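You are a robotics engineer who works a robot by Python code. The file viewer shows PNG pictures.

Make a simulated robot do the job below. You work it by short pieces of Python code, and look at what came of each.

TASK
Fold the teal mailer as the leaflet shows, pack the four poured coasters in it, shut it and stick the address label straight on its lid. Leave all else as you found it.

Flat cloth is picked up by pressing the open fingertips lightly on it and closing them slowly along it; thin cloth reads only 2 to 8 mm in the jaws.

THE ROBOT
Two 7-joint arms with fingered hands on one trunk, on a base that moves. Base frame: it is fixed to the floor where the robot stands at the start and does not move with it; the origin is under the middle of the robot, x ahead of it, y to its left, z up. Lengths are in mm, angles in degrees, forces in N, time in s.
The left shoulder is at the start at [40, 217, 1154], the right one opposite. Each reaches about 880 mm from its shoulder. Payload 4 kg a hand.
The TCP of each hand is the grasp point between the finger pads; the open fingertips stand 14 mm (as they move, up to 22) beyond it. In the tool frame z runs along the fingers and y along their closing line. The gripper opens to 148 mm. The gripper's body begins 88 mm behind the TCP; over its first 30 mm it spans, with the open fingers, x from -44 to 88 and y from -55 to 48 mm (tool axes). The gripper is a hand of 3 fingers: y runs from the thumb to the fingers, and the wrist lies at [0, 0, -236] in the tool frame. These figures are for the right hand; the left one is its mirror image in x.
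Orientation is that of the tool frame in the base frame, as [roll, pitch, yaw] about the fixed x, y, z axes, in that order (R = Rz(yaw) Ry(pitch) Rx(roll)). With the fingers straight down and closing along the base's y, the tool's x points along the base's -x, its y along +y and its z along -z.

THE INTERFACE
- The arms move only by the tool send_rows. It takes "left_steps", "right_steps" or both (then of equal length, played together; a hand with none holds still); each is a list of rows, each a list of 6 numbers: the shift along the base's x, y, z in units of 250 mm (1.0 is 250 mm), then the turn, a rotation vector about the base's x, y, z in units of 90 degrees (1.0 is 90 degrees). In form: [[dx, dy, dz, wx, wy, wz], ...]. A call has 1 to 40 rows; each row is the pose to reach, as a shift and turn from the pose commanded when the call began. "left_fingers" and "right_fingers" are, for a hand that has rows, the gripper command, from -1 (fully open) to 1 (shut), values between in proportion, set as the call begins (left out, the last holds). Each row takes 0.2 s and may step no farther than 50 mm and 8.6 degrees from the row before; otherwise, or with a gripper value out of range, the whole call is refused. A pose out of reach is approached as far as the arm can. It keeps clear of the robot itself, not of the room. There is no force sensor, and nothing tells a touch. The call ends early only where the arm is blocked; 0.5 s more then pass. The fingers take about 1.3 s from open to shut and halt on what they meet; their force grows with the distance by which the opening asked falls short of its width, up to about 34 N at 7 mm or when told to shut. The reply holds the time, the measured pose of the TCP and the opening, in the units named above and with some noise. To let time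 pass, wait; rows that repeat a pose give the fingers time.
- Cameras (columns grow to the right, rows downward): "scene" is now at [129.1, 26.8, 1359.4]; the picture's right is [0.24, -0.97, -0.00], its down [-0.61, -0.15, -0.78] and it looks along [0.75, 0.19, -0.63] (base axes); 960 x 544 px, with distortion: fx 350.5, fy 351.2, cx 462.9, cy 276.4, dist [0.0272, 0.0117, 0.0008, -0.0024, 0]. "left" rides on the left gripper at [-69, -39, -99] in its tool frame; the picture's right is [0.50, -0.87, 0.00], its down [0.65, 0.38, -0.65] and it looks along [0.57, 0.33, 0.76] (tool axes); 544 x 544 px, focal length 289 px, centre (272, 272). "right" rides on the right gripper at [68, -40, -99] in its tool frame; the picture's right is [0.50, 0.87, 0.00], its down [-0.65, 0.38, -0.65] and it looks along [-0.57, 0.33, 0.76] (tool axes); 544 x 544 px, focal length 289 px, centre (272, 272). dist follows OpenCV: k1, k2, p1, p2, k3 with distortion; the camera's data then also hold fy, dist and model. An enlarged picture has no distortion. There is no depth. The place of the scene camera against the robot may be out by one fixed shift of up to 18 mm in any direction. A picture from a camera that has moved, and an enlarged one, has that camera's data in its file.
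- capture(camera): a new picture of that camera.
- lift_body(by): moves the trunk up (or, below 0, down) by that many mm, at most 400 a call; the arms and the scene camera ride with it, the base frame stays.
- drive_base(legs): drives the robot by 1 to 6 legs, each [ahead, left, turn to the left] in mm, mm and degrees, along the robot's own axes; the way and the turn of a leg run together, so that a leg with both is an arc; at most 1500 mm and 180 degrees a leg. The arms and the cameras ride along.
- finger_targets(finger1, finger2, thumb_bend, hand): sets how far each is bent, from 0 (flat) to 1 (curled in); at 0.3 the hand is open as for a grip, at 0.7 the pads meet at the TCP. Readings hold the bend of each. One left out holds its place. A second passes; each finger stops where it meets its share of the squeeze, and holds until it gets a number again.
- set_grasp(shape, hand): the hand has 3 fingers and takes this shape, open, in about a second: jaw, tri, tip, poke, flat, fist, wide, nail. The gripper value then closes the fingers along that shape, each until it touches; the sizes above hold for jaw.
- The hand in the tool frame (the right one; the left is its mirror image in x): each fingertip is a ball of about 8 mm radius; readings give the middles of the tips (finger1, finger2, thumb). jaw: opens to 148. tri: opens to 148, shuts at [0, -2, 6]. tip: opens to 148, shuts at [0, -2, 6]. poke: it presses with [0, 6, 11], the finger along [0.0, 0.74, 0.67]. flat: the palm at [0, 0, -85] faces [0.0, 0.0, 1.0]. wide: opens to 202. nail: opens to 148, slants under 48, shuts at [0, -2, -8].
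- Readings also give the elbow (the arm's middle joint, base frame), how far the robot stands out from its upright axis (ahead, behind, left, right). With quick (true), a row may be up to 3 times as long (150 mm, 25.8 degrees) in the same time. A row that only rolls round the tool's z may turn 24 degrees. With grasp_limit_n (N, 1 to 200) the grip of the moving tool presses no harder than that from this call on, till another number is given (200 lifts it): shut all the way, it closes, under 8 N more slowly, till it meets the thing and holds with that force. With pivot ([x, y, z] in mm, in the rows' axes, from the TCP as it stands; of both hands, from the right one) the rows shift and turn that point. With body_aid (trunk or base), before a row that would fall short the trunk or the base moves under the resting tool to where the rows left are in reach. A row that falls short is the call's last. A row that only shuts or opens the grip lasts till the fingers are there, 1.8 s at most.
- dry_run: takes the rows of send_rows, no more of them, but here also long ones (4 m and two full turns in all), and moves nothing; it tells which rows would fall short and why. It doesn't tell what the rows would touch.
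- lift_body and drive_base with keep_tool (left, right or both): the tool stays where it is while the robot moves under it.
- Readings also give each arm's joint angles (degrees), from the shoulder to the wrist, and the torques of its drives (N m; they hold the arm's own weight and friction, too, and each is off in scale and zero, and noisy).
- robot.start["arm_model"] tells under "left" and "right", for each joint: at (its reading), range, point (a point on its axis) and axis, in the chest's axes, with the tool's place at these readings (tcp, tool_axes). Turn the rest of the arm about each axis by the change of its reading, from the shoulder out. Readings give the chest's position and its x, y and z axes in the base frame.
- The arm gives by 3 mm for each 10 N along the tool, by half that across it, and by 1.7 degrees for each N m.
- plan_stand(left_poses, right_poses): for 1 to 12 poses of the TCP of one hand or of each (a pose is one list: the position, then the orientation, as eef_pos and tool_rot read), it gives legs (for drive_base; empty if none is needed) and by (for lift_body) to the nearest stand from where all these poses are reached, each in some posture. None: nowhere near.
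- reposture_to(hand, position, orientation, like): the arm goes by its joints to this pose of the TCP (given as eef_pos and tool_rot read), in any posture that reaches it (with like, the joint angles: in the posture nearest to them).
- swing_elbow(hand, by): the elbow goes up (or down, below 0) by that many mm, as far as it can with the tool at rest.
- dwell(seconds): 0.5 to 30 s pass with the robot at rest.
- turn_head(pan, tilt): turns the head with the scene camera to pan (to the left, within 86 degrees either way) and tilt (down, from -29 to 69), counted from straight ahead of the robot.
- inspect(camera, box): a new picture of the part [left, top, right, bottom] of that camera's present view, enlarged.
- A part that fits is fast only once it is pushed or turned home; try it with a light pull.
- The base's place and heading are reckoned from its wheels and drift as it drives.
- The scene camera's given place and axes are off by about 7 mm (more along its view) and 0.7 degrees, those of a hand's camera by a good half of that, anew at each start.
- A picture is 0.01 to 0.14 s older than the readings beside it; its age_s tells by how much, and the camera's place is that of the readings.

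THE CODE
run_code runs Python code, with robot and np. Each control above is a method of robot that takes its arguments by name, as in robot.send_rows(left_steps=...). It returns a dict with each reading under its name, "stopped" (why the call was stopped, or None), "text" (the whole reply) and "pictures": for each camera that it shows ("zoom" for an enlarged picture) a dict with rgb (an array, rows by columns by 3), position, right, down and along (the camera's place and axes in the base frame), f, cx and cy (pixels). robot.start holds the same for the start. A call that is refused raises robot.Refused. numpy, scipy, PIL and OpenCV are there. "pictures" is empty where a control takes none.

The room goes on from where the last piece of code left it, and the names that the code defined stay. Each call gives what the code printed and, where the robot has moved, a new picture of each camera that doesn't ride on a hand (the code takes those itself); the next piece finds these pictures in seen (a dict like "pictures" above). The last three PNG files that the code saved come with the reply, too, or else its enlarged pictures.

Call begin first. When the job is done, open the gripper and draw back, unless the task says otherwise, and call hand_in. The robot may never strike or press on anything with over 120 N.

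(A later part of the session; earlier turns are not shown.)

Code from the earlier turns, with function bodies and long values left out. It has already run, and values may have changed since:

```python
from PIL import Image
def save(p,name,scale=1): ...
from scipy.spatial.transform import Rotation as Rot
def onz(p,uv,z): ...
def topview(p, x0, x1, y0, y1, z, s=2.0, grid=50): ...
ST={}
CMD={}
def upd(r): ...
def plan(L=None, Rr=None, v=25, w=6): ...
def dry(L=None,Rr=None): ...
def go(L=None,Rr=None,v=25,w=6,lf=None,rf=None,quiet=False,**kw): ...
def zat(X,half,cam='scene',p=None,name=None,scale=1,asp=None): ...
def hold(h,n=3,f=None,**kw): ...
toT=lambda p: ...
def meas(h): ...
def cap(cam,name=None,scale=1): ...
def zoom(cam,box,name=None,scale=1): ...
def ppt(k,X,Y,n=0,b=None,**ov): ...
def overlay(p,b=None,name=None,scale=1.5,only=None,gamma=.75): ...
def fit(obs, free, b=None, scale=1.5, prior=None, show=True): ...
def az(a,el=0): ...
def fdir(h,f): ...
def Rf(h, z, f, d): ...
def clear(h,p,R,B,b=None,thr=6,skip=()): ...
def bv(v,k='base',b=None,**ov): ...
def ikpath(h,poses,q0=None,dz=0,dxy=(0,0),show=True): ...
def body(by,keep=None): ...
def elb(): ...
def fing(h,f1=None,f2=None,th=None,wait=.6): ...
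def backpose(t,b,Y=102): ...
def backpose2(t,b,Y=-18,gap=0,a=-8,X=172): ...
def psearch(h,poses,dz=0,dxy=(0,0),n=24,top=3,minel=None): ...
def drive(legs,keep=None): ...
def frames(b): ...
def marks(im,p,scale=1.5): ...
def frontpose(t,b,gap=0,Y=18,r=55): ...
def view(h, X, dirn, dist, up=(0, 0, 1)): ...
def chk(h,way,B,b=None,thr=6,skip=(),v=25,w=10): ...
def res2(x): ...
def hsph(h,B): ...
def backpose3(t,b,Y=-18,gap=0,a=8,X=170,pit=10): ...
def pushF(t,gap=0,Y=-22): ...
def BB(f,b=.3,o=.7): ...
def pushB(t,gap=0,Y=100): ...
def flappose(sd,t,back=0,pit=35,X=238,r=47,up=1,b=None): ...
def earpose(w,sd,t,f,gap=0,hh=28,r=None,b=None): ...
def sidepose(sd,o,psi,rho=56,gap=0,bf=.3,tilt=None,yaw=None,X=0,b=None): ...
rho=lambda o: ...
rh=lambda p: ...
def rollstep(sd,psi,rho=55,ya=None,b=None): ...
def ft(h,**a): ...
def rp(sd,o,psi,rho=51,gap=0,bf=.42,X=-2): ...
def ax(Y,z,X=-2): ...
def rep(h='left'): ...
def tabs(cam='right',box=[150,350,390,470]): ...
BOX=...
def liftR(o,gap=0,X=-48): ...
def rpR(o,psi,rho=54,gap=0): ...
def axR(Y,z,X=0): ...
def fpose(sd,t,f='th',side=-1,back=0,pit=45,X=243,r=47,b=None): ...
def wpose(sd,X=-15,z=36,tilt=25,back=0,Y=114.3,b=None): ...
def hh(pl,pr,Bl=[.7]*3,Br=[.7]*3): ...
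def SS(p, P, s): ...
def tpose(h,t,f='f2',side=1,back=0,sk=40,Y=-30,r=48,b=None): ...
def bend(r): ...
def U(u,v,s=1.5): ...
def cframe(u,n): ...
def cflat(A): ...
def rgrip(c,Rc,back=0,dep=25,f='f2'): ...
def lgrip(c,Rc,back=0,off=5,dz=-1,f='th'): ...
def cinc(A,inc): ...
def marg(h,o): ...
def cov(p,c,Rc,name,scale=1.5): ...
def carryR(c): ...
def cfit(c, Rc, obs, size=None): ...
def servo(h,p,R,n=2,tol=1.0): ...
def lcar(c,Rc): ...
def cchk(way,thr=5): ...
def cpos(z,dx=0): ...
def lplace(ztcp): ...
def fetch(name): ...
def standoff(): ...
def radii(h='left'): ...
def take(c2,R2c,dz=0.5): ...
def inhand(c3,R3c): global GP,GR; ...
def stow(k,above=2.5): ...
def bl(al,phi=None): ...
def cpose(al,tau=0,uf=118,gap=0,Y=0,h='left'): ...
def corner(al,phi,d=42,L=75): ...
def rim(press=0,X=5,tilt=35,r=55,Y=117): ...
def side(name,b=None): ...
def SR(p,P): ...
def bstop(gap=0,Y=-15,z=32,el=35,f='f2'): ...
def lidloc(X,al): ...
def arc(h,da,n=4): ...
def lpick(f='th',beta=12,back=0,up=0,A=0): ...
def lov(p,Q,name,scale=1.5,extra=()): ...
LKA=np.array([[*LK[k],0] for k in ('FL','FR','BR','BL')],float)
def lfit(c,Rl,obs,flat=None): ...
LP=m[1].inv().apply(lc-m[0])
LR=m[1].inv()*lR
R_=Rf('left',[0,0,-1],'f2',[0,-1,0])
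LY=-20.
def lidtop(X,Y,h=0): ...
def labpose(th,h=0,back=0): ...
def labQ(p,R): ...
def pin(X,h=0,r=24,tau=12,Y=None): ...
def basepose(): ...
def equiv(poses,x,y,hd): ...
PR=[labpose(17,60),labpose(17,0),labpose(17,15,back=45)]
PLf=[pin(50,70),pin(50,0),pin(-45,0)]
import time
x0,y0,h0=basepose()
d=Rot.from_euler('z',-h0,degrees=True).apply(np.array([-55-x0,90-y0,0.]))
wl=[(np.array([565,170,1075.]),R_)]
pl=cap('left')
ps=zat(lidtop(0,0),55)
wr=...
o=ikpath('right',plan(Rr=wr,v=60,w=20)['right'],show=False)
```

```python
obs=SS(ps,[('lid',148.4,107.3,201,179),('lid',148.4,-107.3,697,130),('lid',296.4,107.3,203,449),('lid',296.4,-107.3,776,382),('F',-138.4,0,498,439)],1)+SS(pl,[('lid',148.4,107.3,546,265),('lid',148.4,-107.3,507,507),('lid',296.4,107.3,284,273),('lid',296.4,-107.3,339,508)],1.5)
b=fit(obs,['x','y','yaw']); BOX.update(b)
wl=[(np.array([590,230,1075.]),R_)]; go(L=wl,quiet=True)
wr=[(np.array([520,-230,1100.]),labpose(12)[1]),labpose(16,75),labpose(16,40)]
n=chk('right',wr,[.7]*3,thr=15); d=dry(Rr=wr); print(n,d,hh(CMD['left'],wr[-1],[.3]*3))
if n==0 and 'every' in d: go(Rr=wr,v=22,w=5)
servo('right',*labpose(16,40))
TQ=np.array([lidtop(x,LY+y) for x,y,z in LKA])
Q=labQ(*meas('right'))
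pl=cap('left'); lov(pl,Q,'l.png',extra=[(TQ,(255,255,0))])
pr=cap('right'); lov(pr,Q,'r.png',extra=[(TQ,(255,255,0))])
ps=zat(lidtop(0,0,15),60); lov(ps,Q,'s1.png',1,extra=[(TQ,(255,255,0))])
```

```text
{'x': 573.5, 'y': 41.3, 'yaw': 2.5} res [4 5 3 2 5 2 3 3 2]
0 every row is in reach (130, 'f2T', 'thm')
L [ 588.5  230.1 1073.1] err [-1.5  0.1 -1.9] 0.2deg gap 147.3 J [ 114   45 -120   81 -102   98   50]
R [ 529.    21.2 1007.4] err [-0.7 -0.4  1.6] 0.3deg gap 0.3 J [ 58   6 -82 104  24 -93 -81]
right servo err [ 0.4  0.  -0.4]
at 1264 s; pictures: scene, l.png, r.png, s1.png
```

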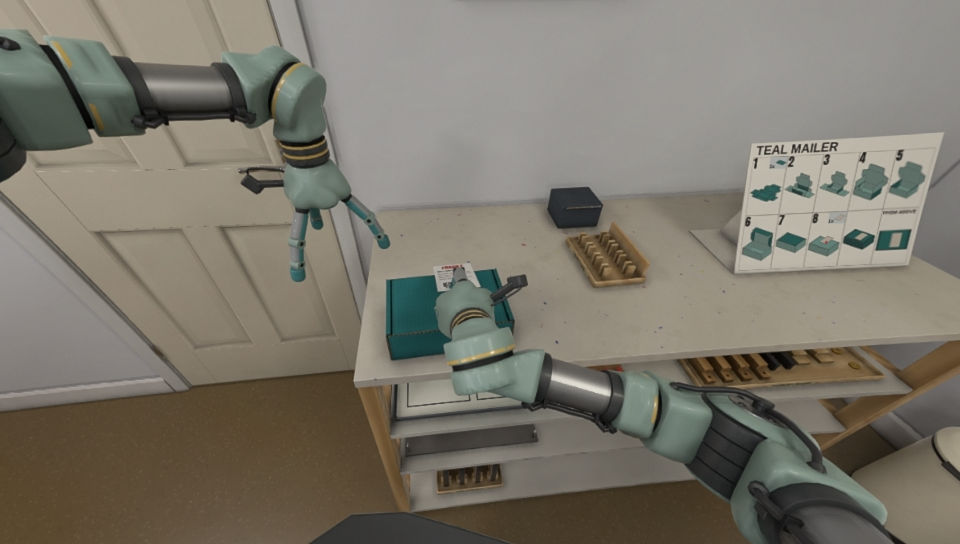

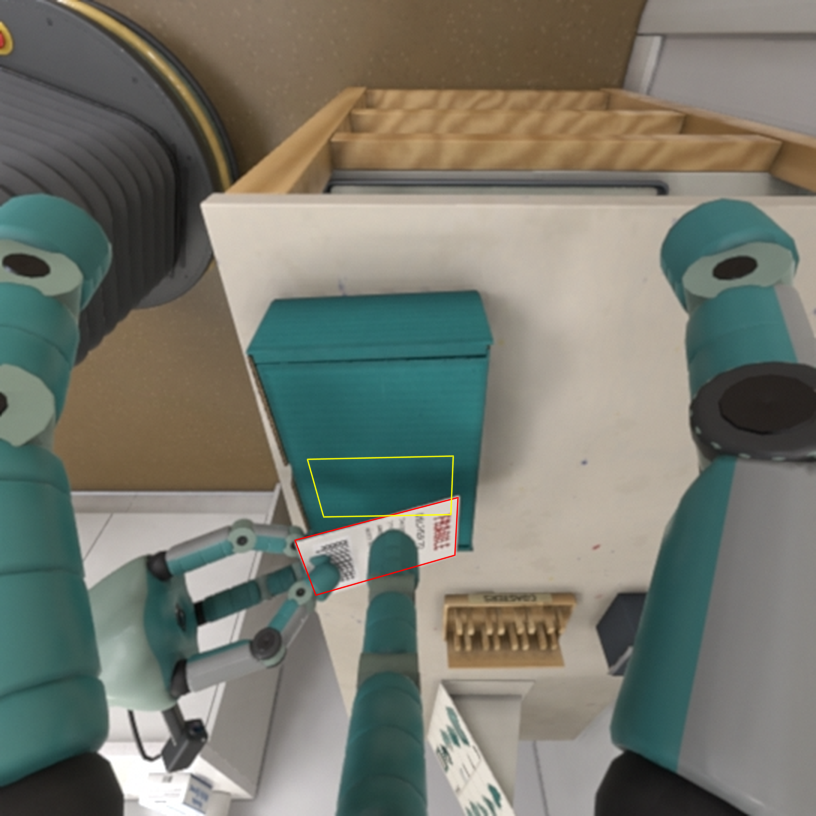

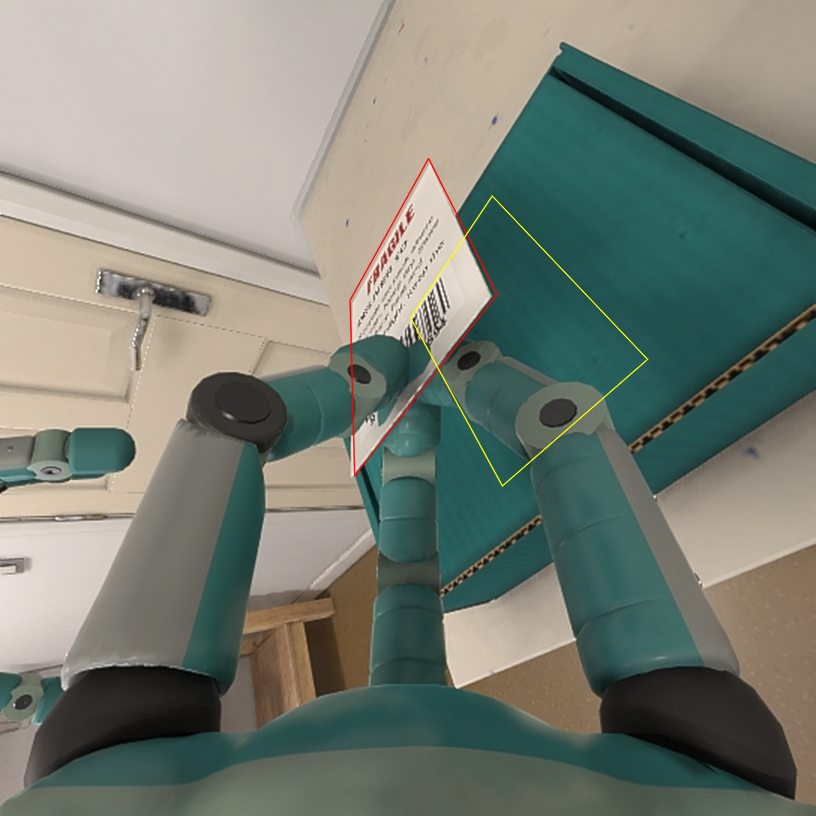

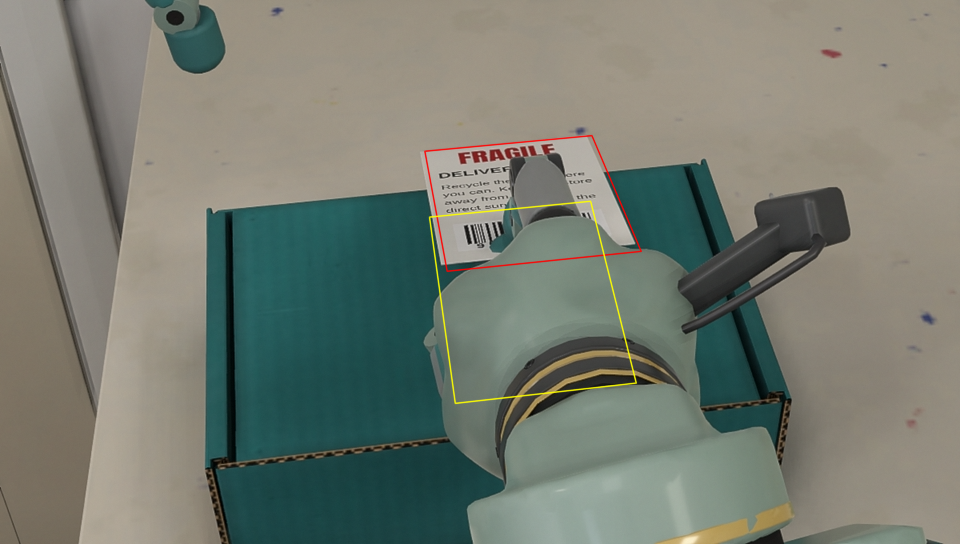

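```python
off=CMD['right'][0]-labpose(16,40)[0]; Rc_=CMD['right'][1]
go(Rr=[(labpose(16,6)[0]+off,Rc_)],v=8,quiet=True); servo('right',*labpose(16,6))
Q=labQ(*meas('right'))
pl=cap('left'); pz=zat(lidtop(0,20),75,'left',p=pl); lov(pz,Q,'l.png',extra=[(TQ,(255,255,0))])
pr=cap('right'); lov(pr,Q,'r.png',extra=[(TQ,(255,255,0))])
ps=zat(lidtop(20,0,5),45); save(ps,'s1.png'); print(Q)
```

```text
right servo err [-0.4 -0.7 -0.9]
[[520.   56.3 974.4]
 [522.8 -19.6 974.5]
 [632.3 -15.5 943. ]
 [629.5  60.4 943. ]]
at 1266 s; pictures: scene, l.png, r.png, s1.png
```

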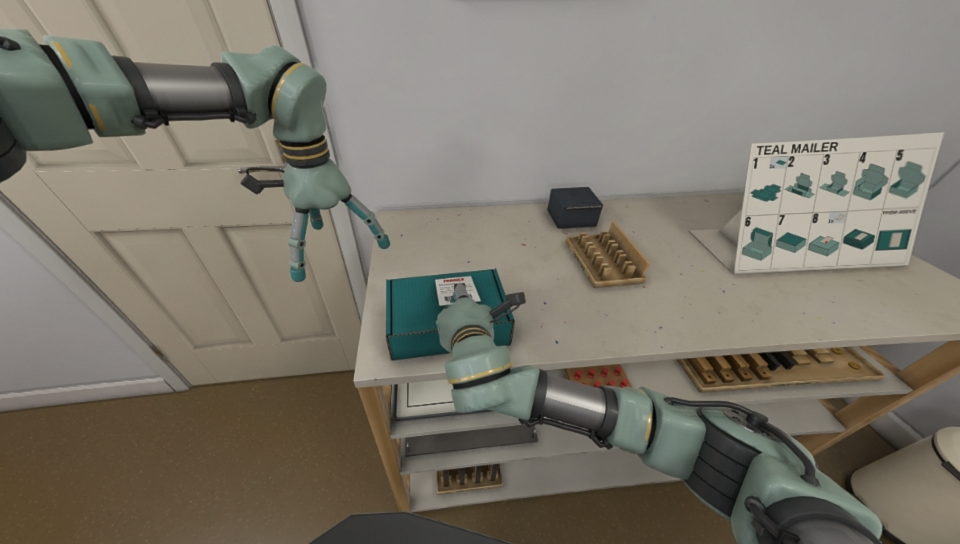

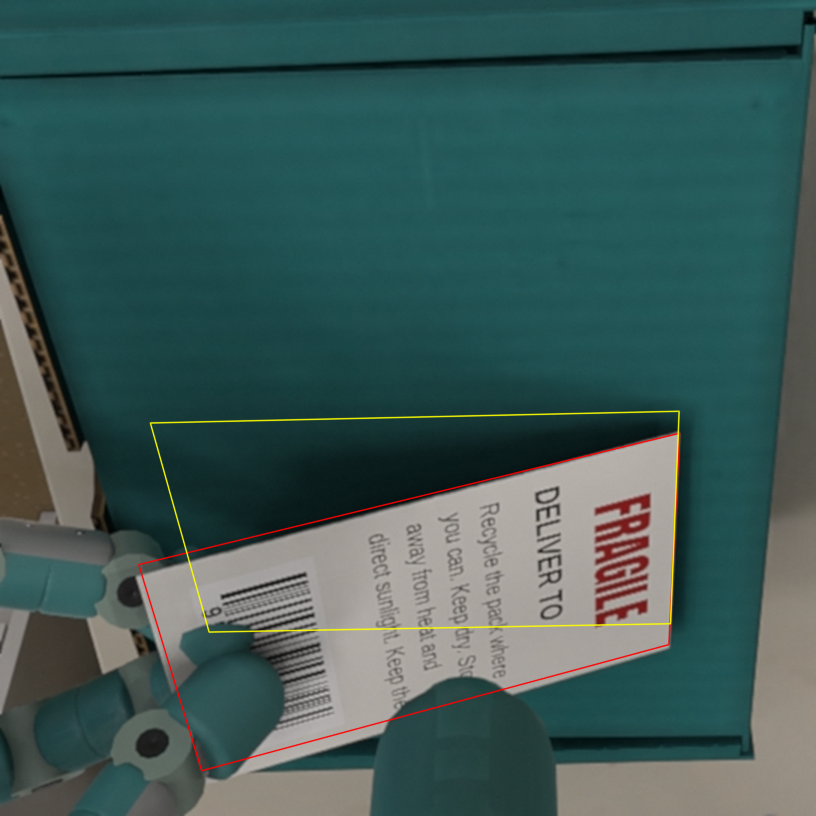

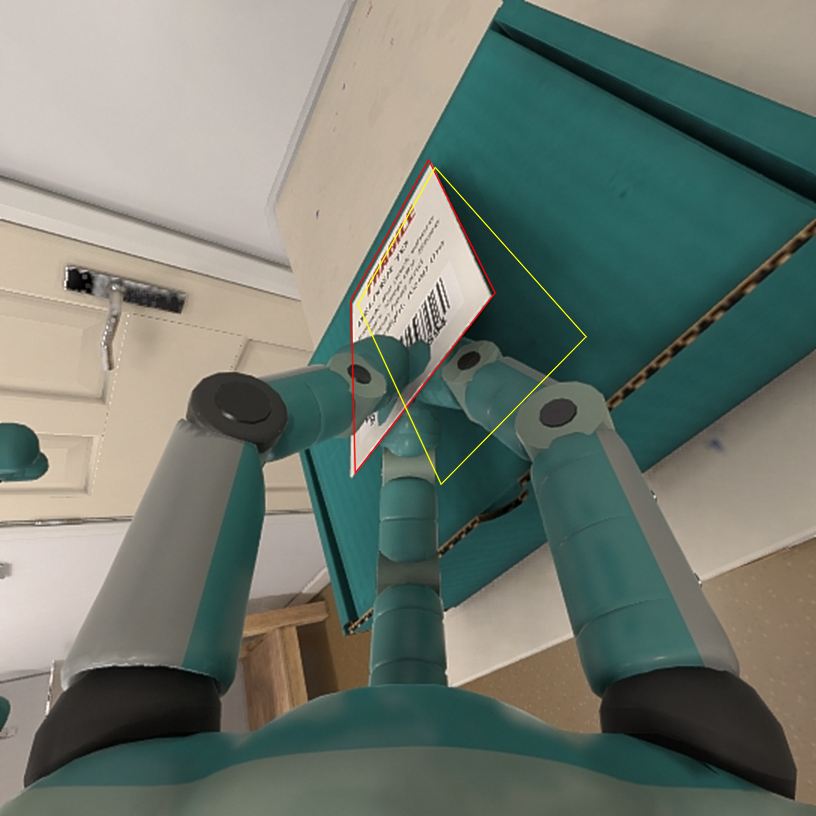

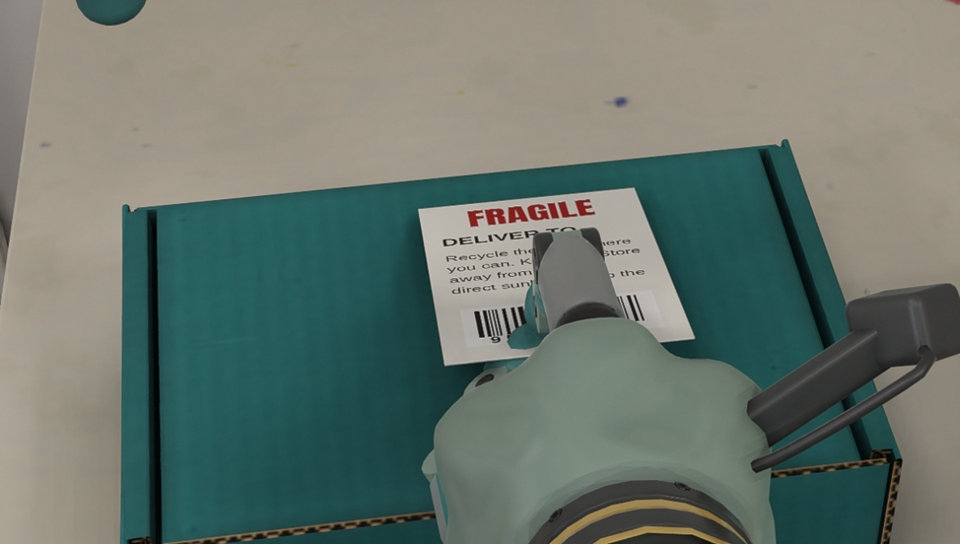

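```python
m=meas('right'); lc,lR=m[0]+m[1].apply(LP),m[1]*LR
lc,lR=lfit(lc,lR,[(ps,1,'BL',418,209),(ps,1,'BR',635,187),(ps,1,'FR',695,339),(ps,1,'FL',444,365),(pz,1.5,'BL',679,431),(pz,1.5,'BR',669,648),(pz,1.5,'FL',138,575)])
def ang(p,a,b,za,zb,s=1):
    A=onz(p,U(*a,s),za);B=onz(p,U(*b,s),zb); d=B-A; return round(np.degrees(np.arctan2(d[1],d[0])),2),np.round(A,1),np.round(B,1)
print('scene lid back',ang(ps,(757,148),(157,208),936.1,936.1)); print('scene label far',ang(ps,(635,187),(418,209),943,943)); print('scene label near',ang(ps,(695,339),(444,365),976,976))
print('left lid back',ang(pz,(750,735),(808,58),936.1,936.1,1.5)); print('left label far',ang(pz,(669,648),(679,431),943,943,1.5)); print('left lid side',ang(pz,(0,79),(803,58),934,936.1,1.5))
print(lc+lR.apply(LKA)); print(TQ)
```

```text
c [576.3  21.3 960.9] ypr [ 2.  17.4 -0.7] res [0.6 0.6 0.5 0.3 0.2 0.4 0.3]
scene lid back (np.float64(92.77), array([655.8, -62.2, 936.1]), array([645.4, 153. , 936.1]))
scene label far (np.float64(92.76), array([631.5, -14.3, 943. ]), array([627.9,  61.9, 943. ]))
scene label near (np.float64(92.23), array([524.2, -18.5, 976. ]), array([521.2,  57.8, 976. ]))
left lid back (np.float64(93.09), array([658.2, -66.8, 936.1]), array([646.4, 151.1, 936.1]))
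left label far (np.float64(92.32), array([632.6, -17.2, 943. ]), array([629.4,  60.9, 943. ]))
left lid side (np.float64(2.53), array([501.2, 144.7, 934. ]), array([645.6, 151.1, 936.1]))
[[520.5  57.4 977.5]
 [523.5 -18.6 978.4]
 [632.1 -14.8 944.2]
 [629.2  61.2 943.3]]
[[515.8  56.8 937. ]
 [519.1 -19.1 937. ]
 [633.  -14.2 937.9]
 [629.7  61.8 937.9]]
at 1266 s; pictures: none, as the robot has not moved
```

```python
m=meas('right'); LP=m[1].inv().apply(lc-m[0]); LR=m[1].inv()*lR
p,R=CMD['right']; dR=Rot.from_euler('z',0.5,degrees=True)*Rot.from_rotvec(np.radians(0.5)*bv([1,0,0])); c0=lc+lR.apply([57,0,0])
p=c0+dR.apply(p-c0)+bv([0.7,0,0]); R=dR*R
go(Rr=[(p,R)],quiet=True)
fing('left',bend(24),bend(24),bend(45))
wl=[pin(55,110,Y=120),pin(52,70),pin(51,25)]
print(dry(L=wl),[hh(w,CMD['right'],[.6]*3) for w in wl])
go(L=wl,w=8); servo('left',*pin(51,25))
ims=[]
for k in (4,7,9):
    go(Rr=[(p+[0,0,-k],R)]*2,v=2,quiet=True); Q=labQ(*meas('right')); print(k,Q[2:,2])
    z_=zoom('right',[220,90,340,210]); lov(z_,Q,'tmp.png',scale=1); ims.append(np.array(Image.open('tmp.png')))
Image.fromarray(np.hstack(ims)).save('a.png')
pl=cap('left'); lov(pl,Q,'l.png',extra=[(TQ,(255,255,0))])
```

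```text
left [[-23.6, 13.1, 7.0], [23.3, 12.8, 6.2], [-0.1, -46.7, 6.3]]
every row is in reach [(132, 'f2m', 'thm'), (82, 'f1d', 'thd'), (58, 'palm', 'thm')]
L [634.6  23.  979.6] err [-1.  -1.   0.8] 0.4deg gap 49.8 J [  98   18 -115   62 -108   82   43]
R [529.9  20.3 971.9] err [0.1 0.6 1. ] 0.2deg gap 0.3 J [ 56   7 -84 102  19 -88 -80]
left servo err [ 0.5  0.6 -0.3]
4 [940.5 940.2]
7 [936.8 936.6]
9 [935.4 935.2]
at 1276 s; pictures: scene, tmp.png, a.png, l.png
```

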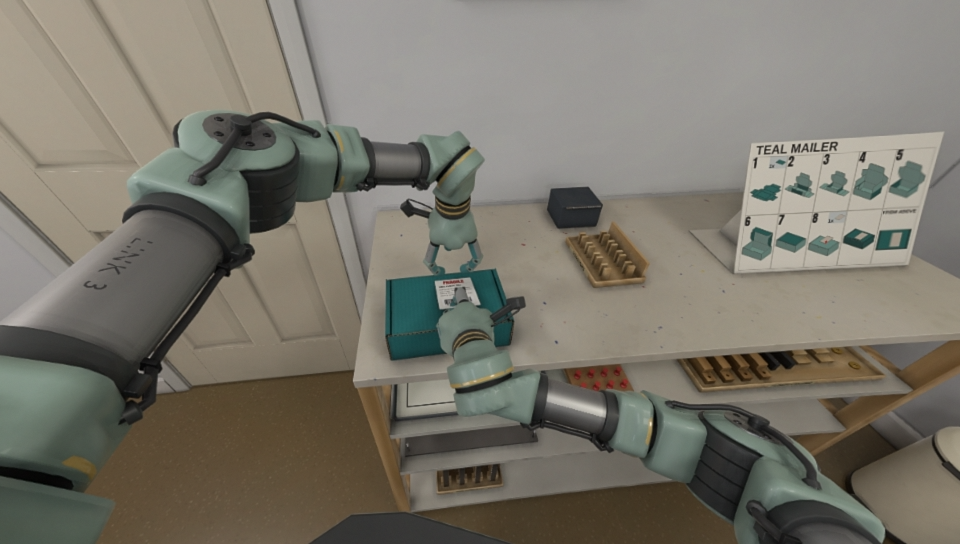

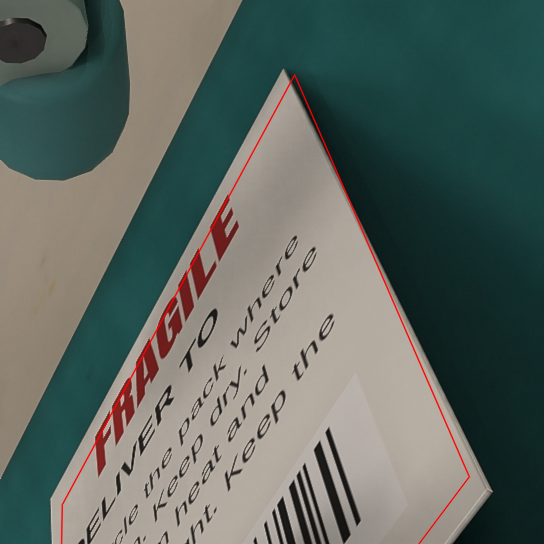

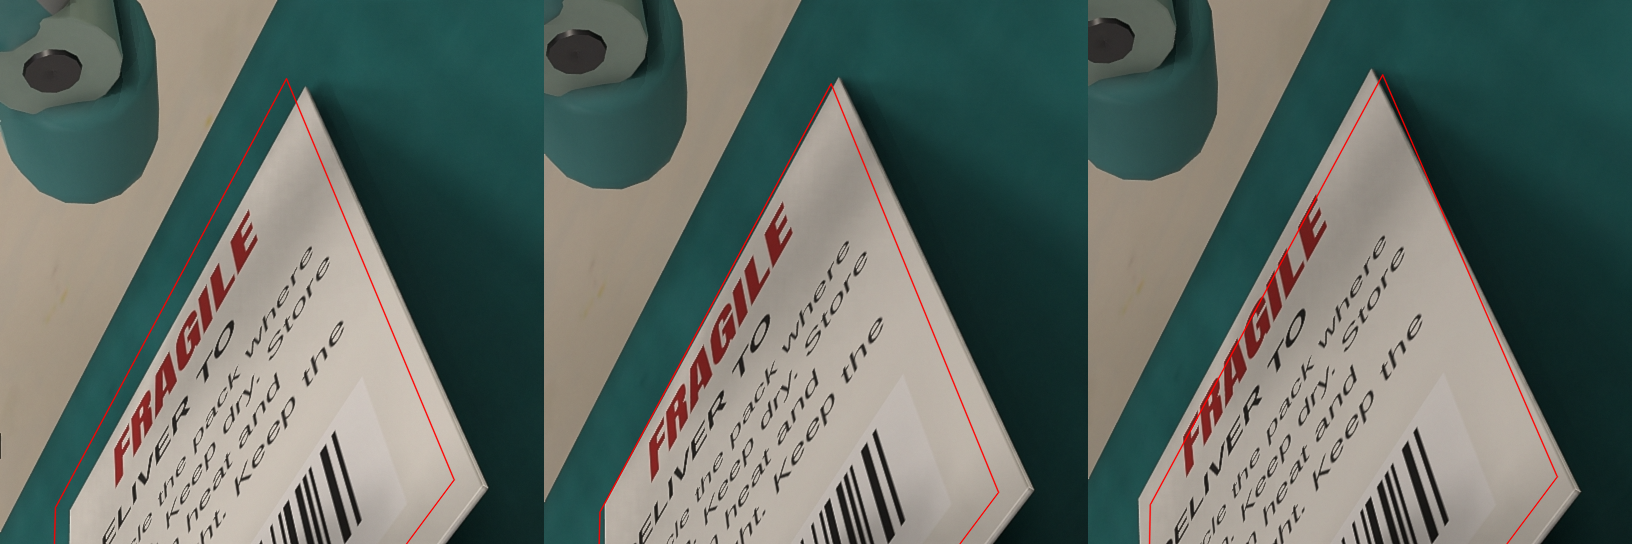

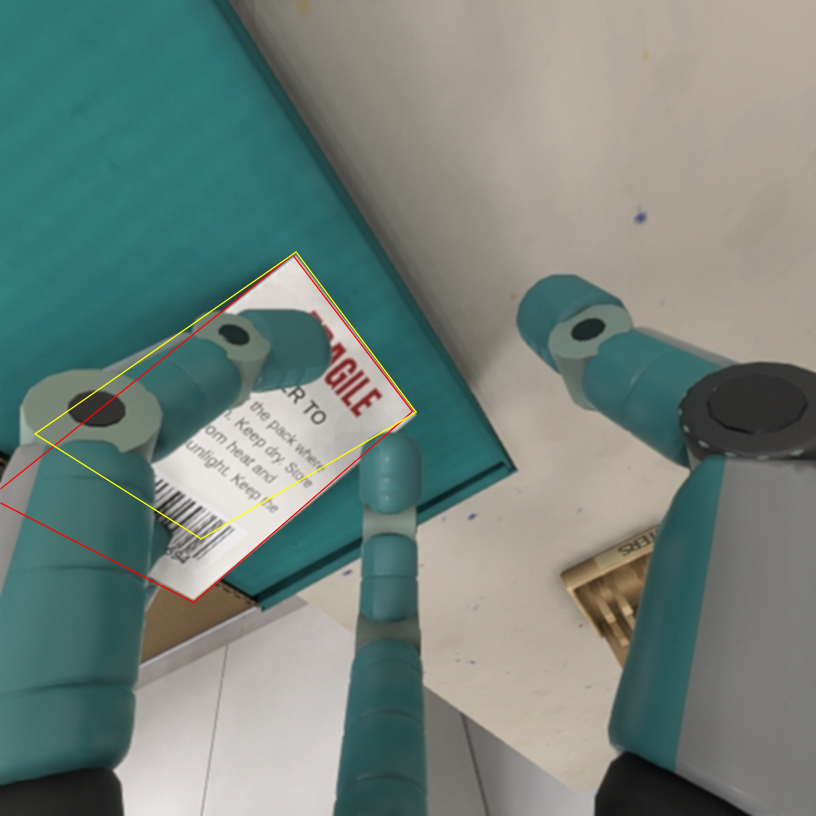

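```python
p,R=CMD['left']
go(L=[(p+[0,0,-17],R)],v=5,quiet=True)
for k in (20,22.5,25,27):
    go(L=[(p+[0,0,-k],R)]*2,quiet=True); m=meas('left'); print(k,np.round(m[0]-CMD['left'][0],1),np.round(m[0]-pin(51,0)[0],1))
pl=cap('left'); lov(pl,TQ,'l0.png')
hold('right',5,f=0.68); print(ST['right_finger_gap'])
pr=cap('right'); lov(pr,TQ,'r.png')
pl=cap('left'); lov(pl,TQ,'l.png')
```

```text
20 [-2.1 -2.8 -0.5] [-0.7 -1.9  4.5]
22.5 [-1.3 -1.   1.1] [ 0.1 -0.2  3.6]
25 [-0.8 -1.9  3.4] [ 0.7 -1.   3.4]
27 [-1.8 -1.8  4.4] [-0.4 -0.9  2.4]
22.9
at 1281 s; pictures: scene, l0.png, r.png, l.png
```

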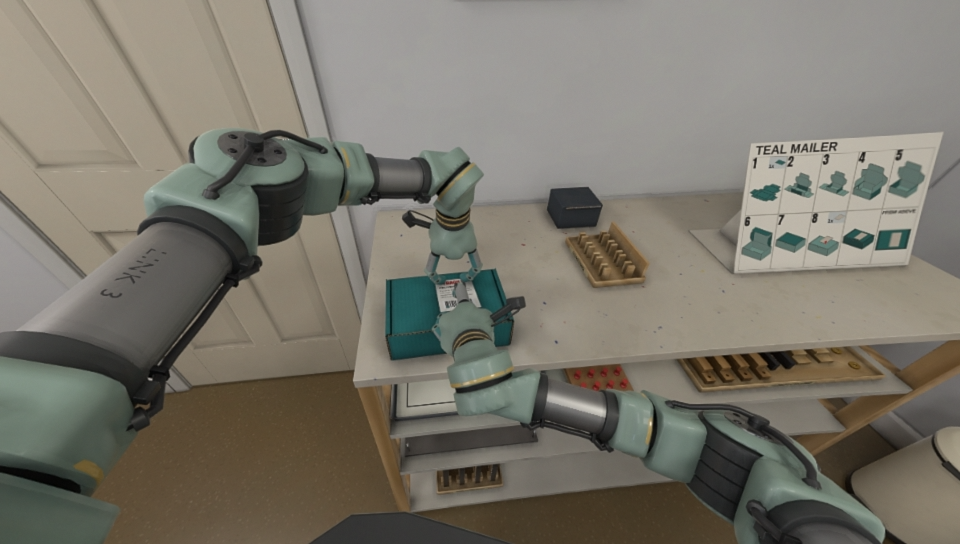

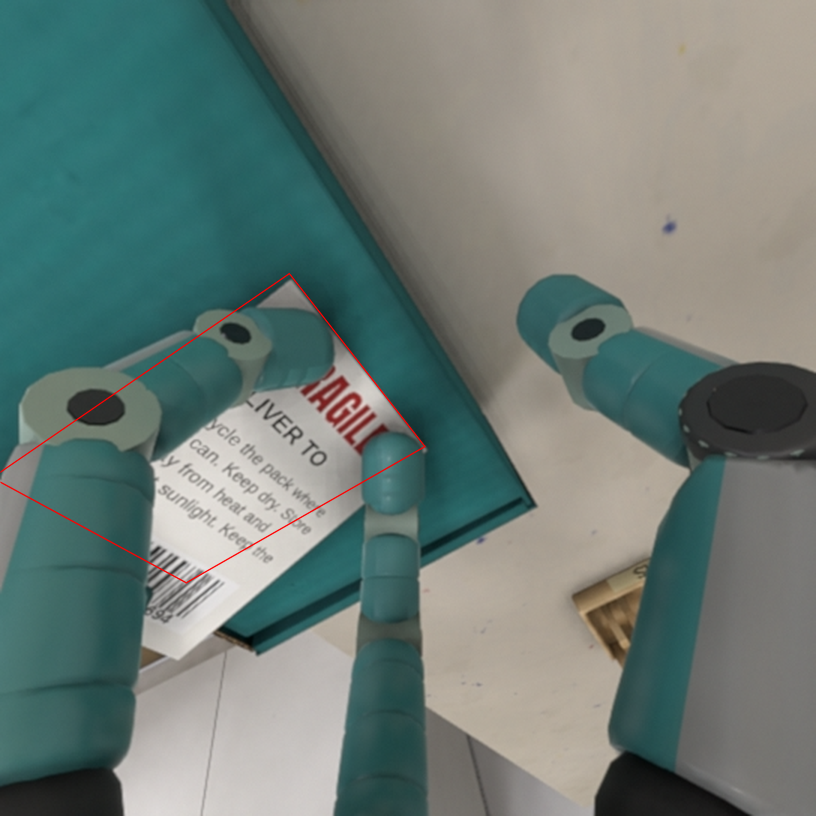

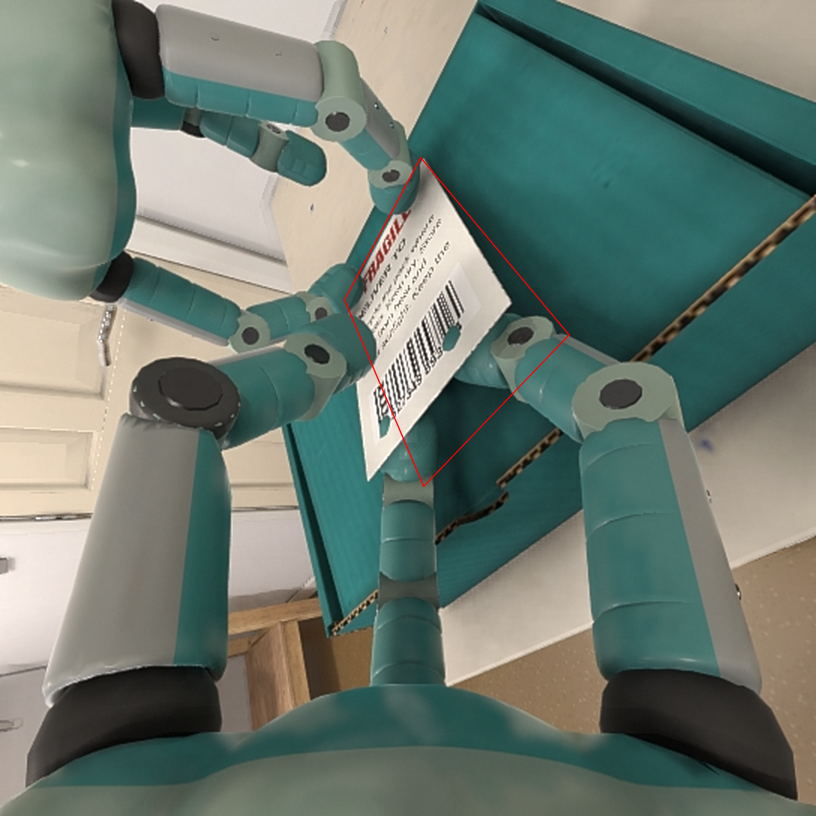

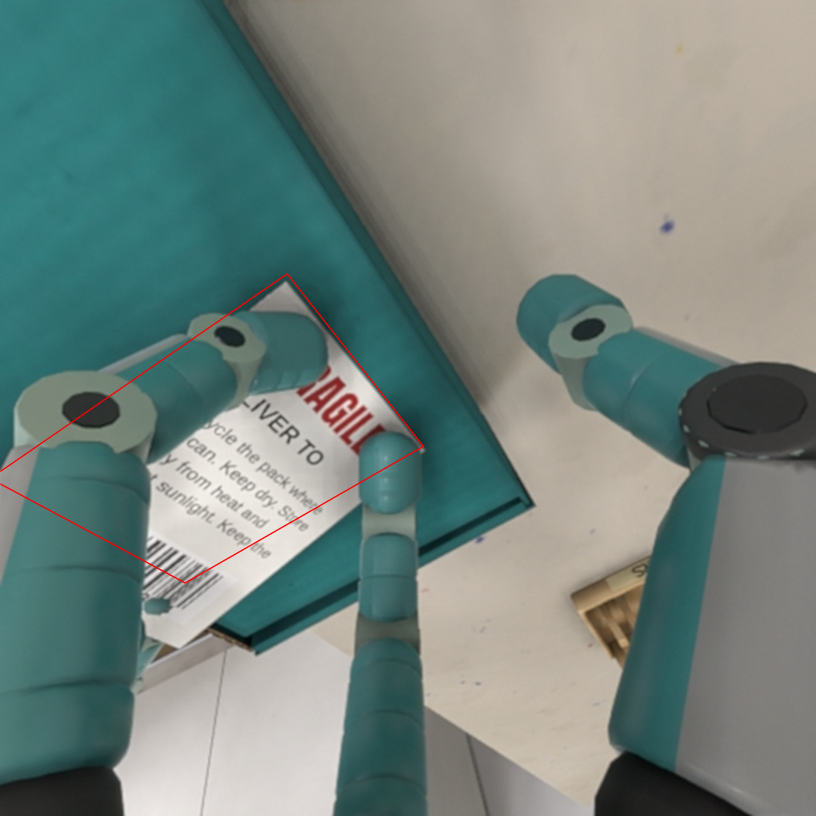

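```python
p,R=CMD['right']
go(Rr=[(p+bv([-14,0,-1]),R)],v=3,quiet=True)
pr=cap('right'); lov(pr,TQ,'r0.png')
go(Rr=[(p+bv([-30,0,-1]),R)],v=3,quiet=True); go(Rr=[(p+bv([-45,0,10]),R)],v=8)
pr=cap('right'); lov(pr,TQ,'r.png')
pl=cap('left'); lov(pl,TQ,'l.png')
```

```text
L [635.9  22.3 954.7] err [-1.3 -2.6  2.9] 0.5deg gap 52.4 J [  95   18 -114   61 -108   79   44]
R [483.7  16.4 972.5] err [-1.2 -1.4  0.6] 0.2deg gap 23.3 J [ 52   9 -84 111  19 -96 -79]
at 1285 s; pictures: scene, r0.png, r.png, l.png
```

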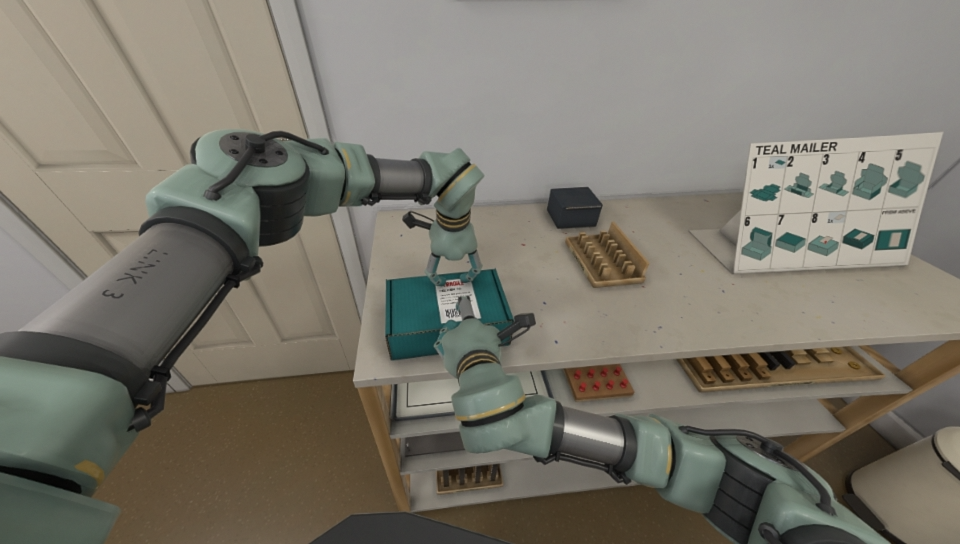

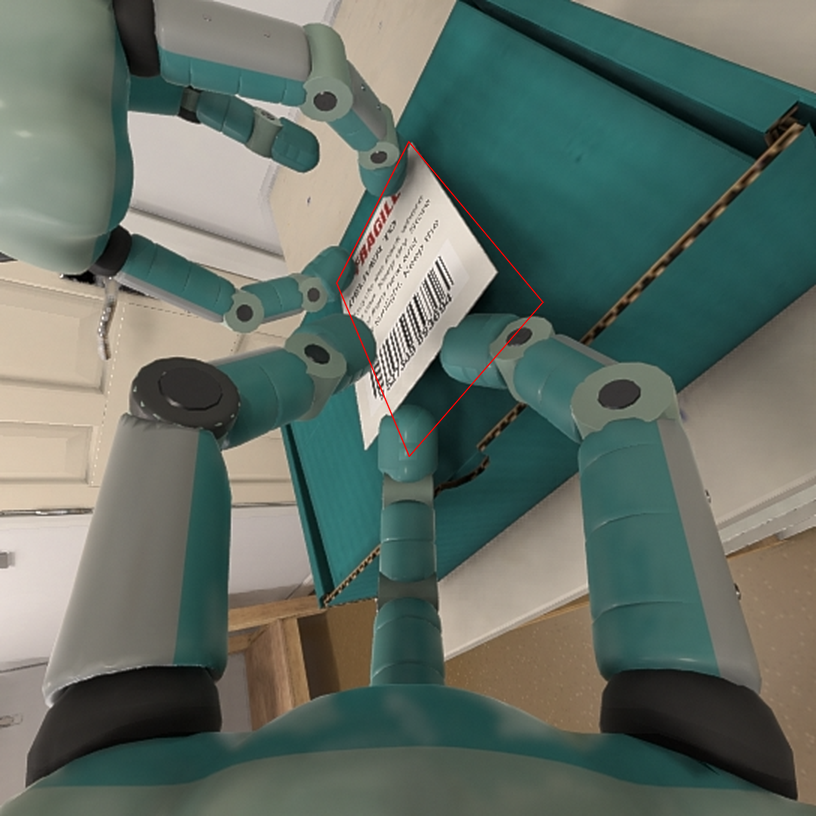

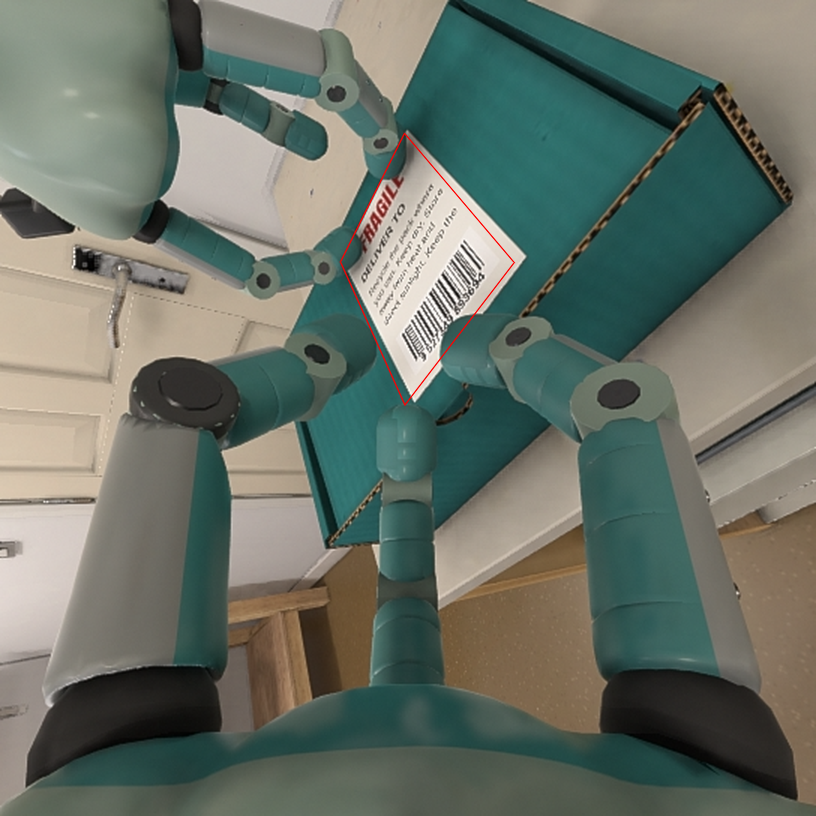

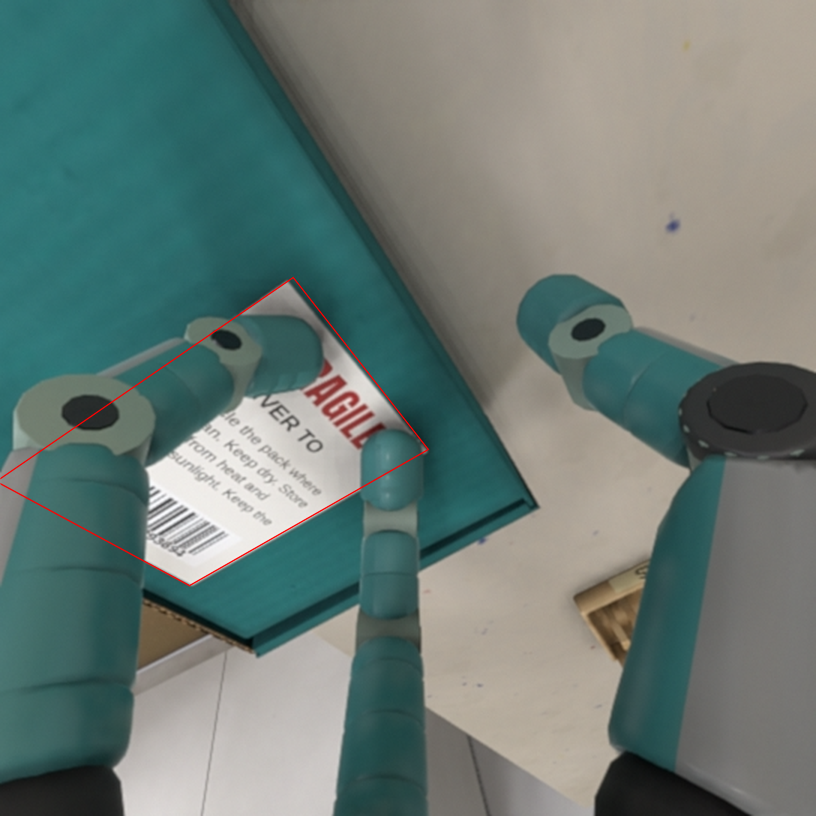

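```python
p,R=CMD['right']; go(Rr=[(p+[-10,-120,50],R),(p+[-10,-230,90],R)],quiet=True)
off=CMD['left'][0]-pin(51,0)[0]; off[2]=0; Rl_=CMD['left'][1]
def press(X,deep=5.5):
    q=pin(X,0)[0]+off
    go(L=[(q+[0,0,10],Rl_)],v=12,quiet=True); go(L=[(q+[0,0,2],Rl_)],v=4,quiet=True); hold('left',1)
    e0=meas('left')[0][2]-CMD['left'][0][2]
    for k in np.arange(0,-12,-2.):
        go(L=[(q+[0,0,k],Rl_)]*2,quiet=True); e=meas('left')[0][2]-CMD['left'][0][2]
        if e>3.4: break
    hold('left',4); print(X,k,round(e0,1),round(meas('left')[0][2]-CMD['left'][0][2],1),'rel',round(meas('left')[0][2]-pin(X,0)[0][2],1))
    go(L=[(q+[0,0,12],Rl_)],v=6,quiet=True)
p,R=CMD['left']; go(L=[(p+[0,0,-1.5],R)]*5,quiet=True); print(meas('left')[0]-CMD['left'][0]); go(L=[(p+[0,0,14],R)],v=5,quiet=True)
for X in (25,0,-25,-47): press(X)
p,R=CMD['left']; go(L=[(p+[0,0,50],R),(p+[20,150,90],R)])
ps=zat(lidtop(0,0,-20),62); lov(ps,TQ,'s1.png',1); save(ps,'s2.png')
```

```text
[-2.8 -3.4  2.9]
25 -8.0 0.9 8.8 rel 0.8
0 -6.0 1.4 4.9 rel -1.1
-25 -8.0 0.4 6.3 rel -1.7
-47 -6.0 0.4 3.8 rel -2.2
L [ 558.9  168.9 1055.8] err [-0.4 -1.7  0.9] 0.3deg gap 49.0 J [ 115   44 -120  100 -111   85   51]
R [ 475.6 -211.5 1061. ] err [ 0.7  0.7 -0.9] 0.2deg gap 22.9 J [ 66  44 -78 123  32 -70 -91]
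at 1324 s; pictures: scene, s1.png, s2.png
```

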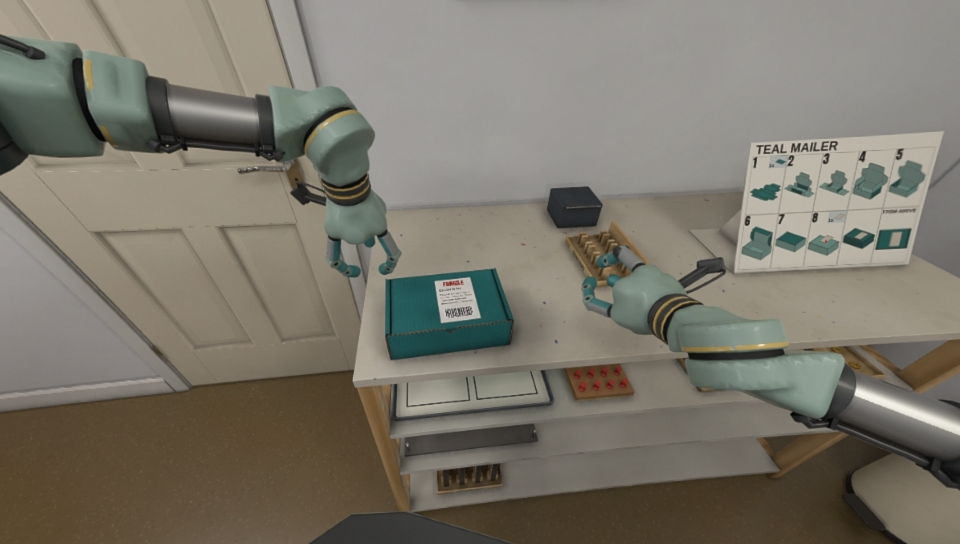

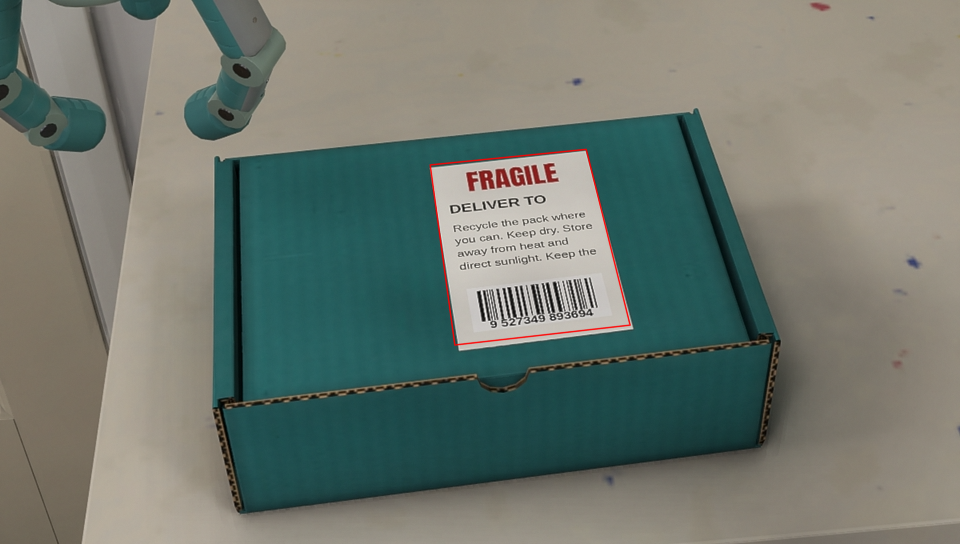

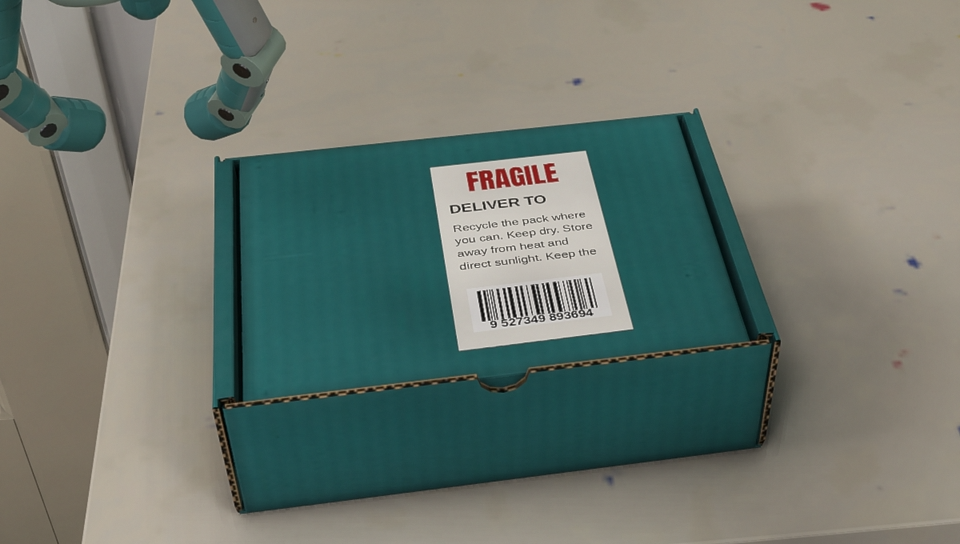

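```python
before=ps
q=pin(0,0)[0]+off
go(L=[(q+[0,0,60],Rl_),(q+[0,0,8],Rl_)],quiet=True); go(L=[(q+[0,0,-4],Rl_)],v=3,quiet=True); hold('left',2); print(meas('left')[0]-CMD['left'][0])
go(L=[(q+[0,0,-4]+bv([0,12,0]),Rl_)],v=2,quiet=True); hold('left',2); print(meas('left')[0]-CMD['left'][0])
p,R=CMD['left']; go(L=[(p+[0,0,14],R)],v=5,quiet=True); go(L=[(p+[0,0,50],R),(p+[-25,140,90],R)],lf=-1)
ps=zat(lidtop(0,0,-20),62); lov(ps,TQ,'s1.png',1)
pv=view('left',lidtop(0,0),az(-90,-75),290,up=(0,-1,0)); print(pv[0],clear('left',*pv,[.3]*3,thr=30),dry(L=[pv]),hh(pv,CMD['right'],[.3]*3))
```

```text
[-1.4 -0.5  2.3]
[ 0.2 -0.9  1.6]
L [ 558.2  172.8 1041.6] err [-2.5 -1.8  2.3] 0.4deg gap 146.8 J [ 113   45 -120  101 -113   84   52]
R [ 476.3 -212.5 1060.2] err [ 1.5 -0.3 -1.7] 0.3deg gap 22.9 J [ 66  44 -78 123  32 -70 -91]
[ 572.7   78.8 1096.4]  every row is in reach (234, 'thT', 'f2m')
at 1334 s; pictures: scene, s1.png
```

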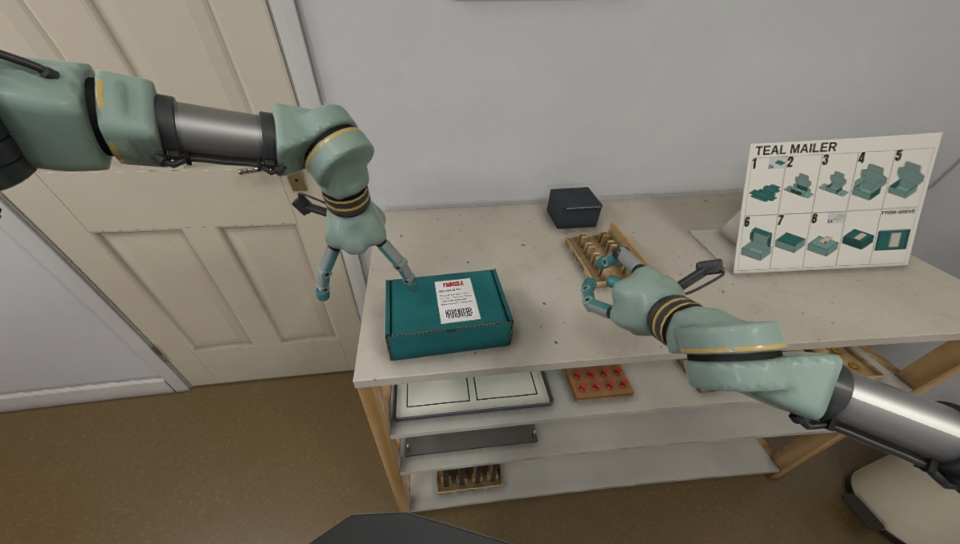

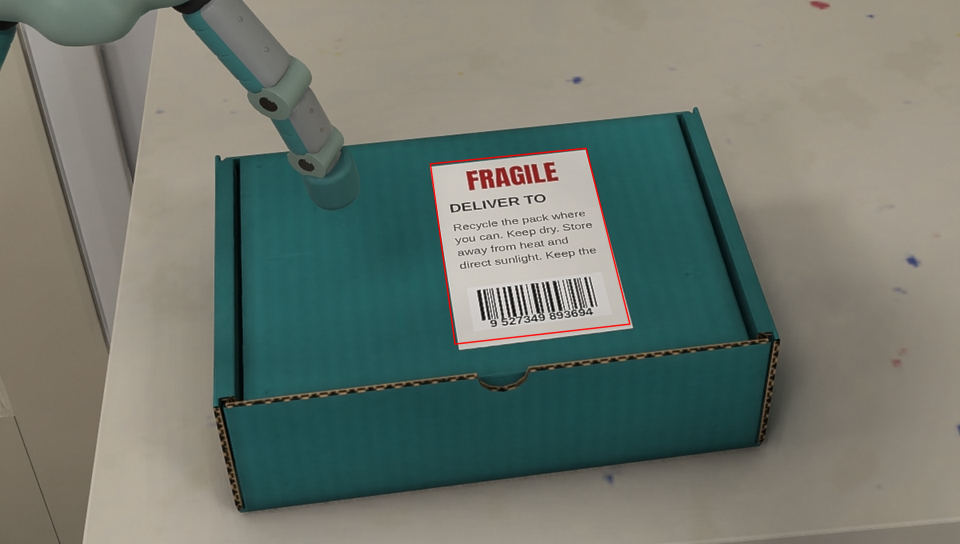

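```python
go(L=[pv],w=8); hold('left',3)
pl=cap('left'); pz=zoom('left',[130,130,414,414]); save(pz,'l.png',1.5)
c=lidtop(0,0)
tv=topview(pz,c[0]-100,c[0]+100,c[1]-140,c[1]+140,936.0,s=3.0,grid=1000)
save(tv,'t.png')
```

```text
L [ 572.9   77.3 1096.3] err [ 0.2 -1.5 -0.1] 0.2deg gap 146.8 J [  92   56  -96   87  -58   55 -134]
R [ 475.1 -210.9 1060. ] err [ 0.3  1.3 -1.9] 0.2deg gap 22.9 J [ 66  44 -78 123  32 -70 -91]
at 1341 s; pictures: scene, l.png, t.png
```

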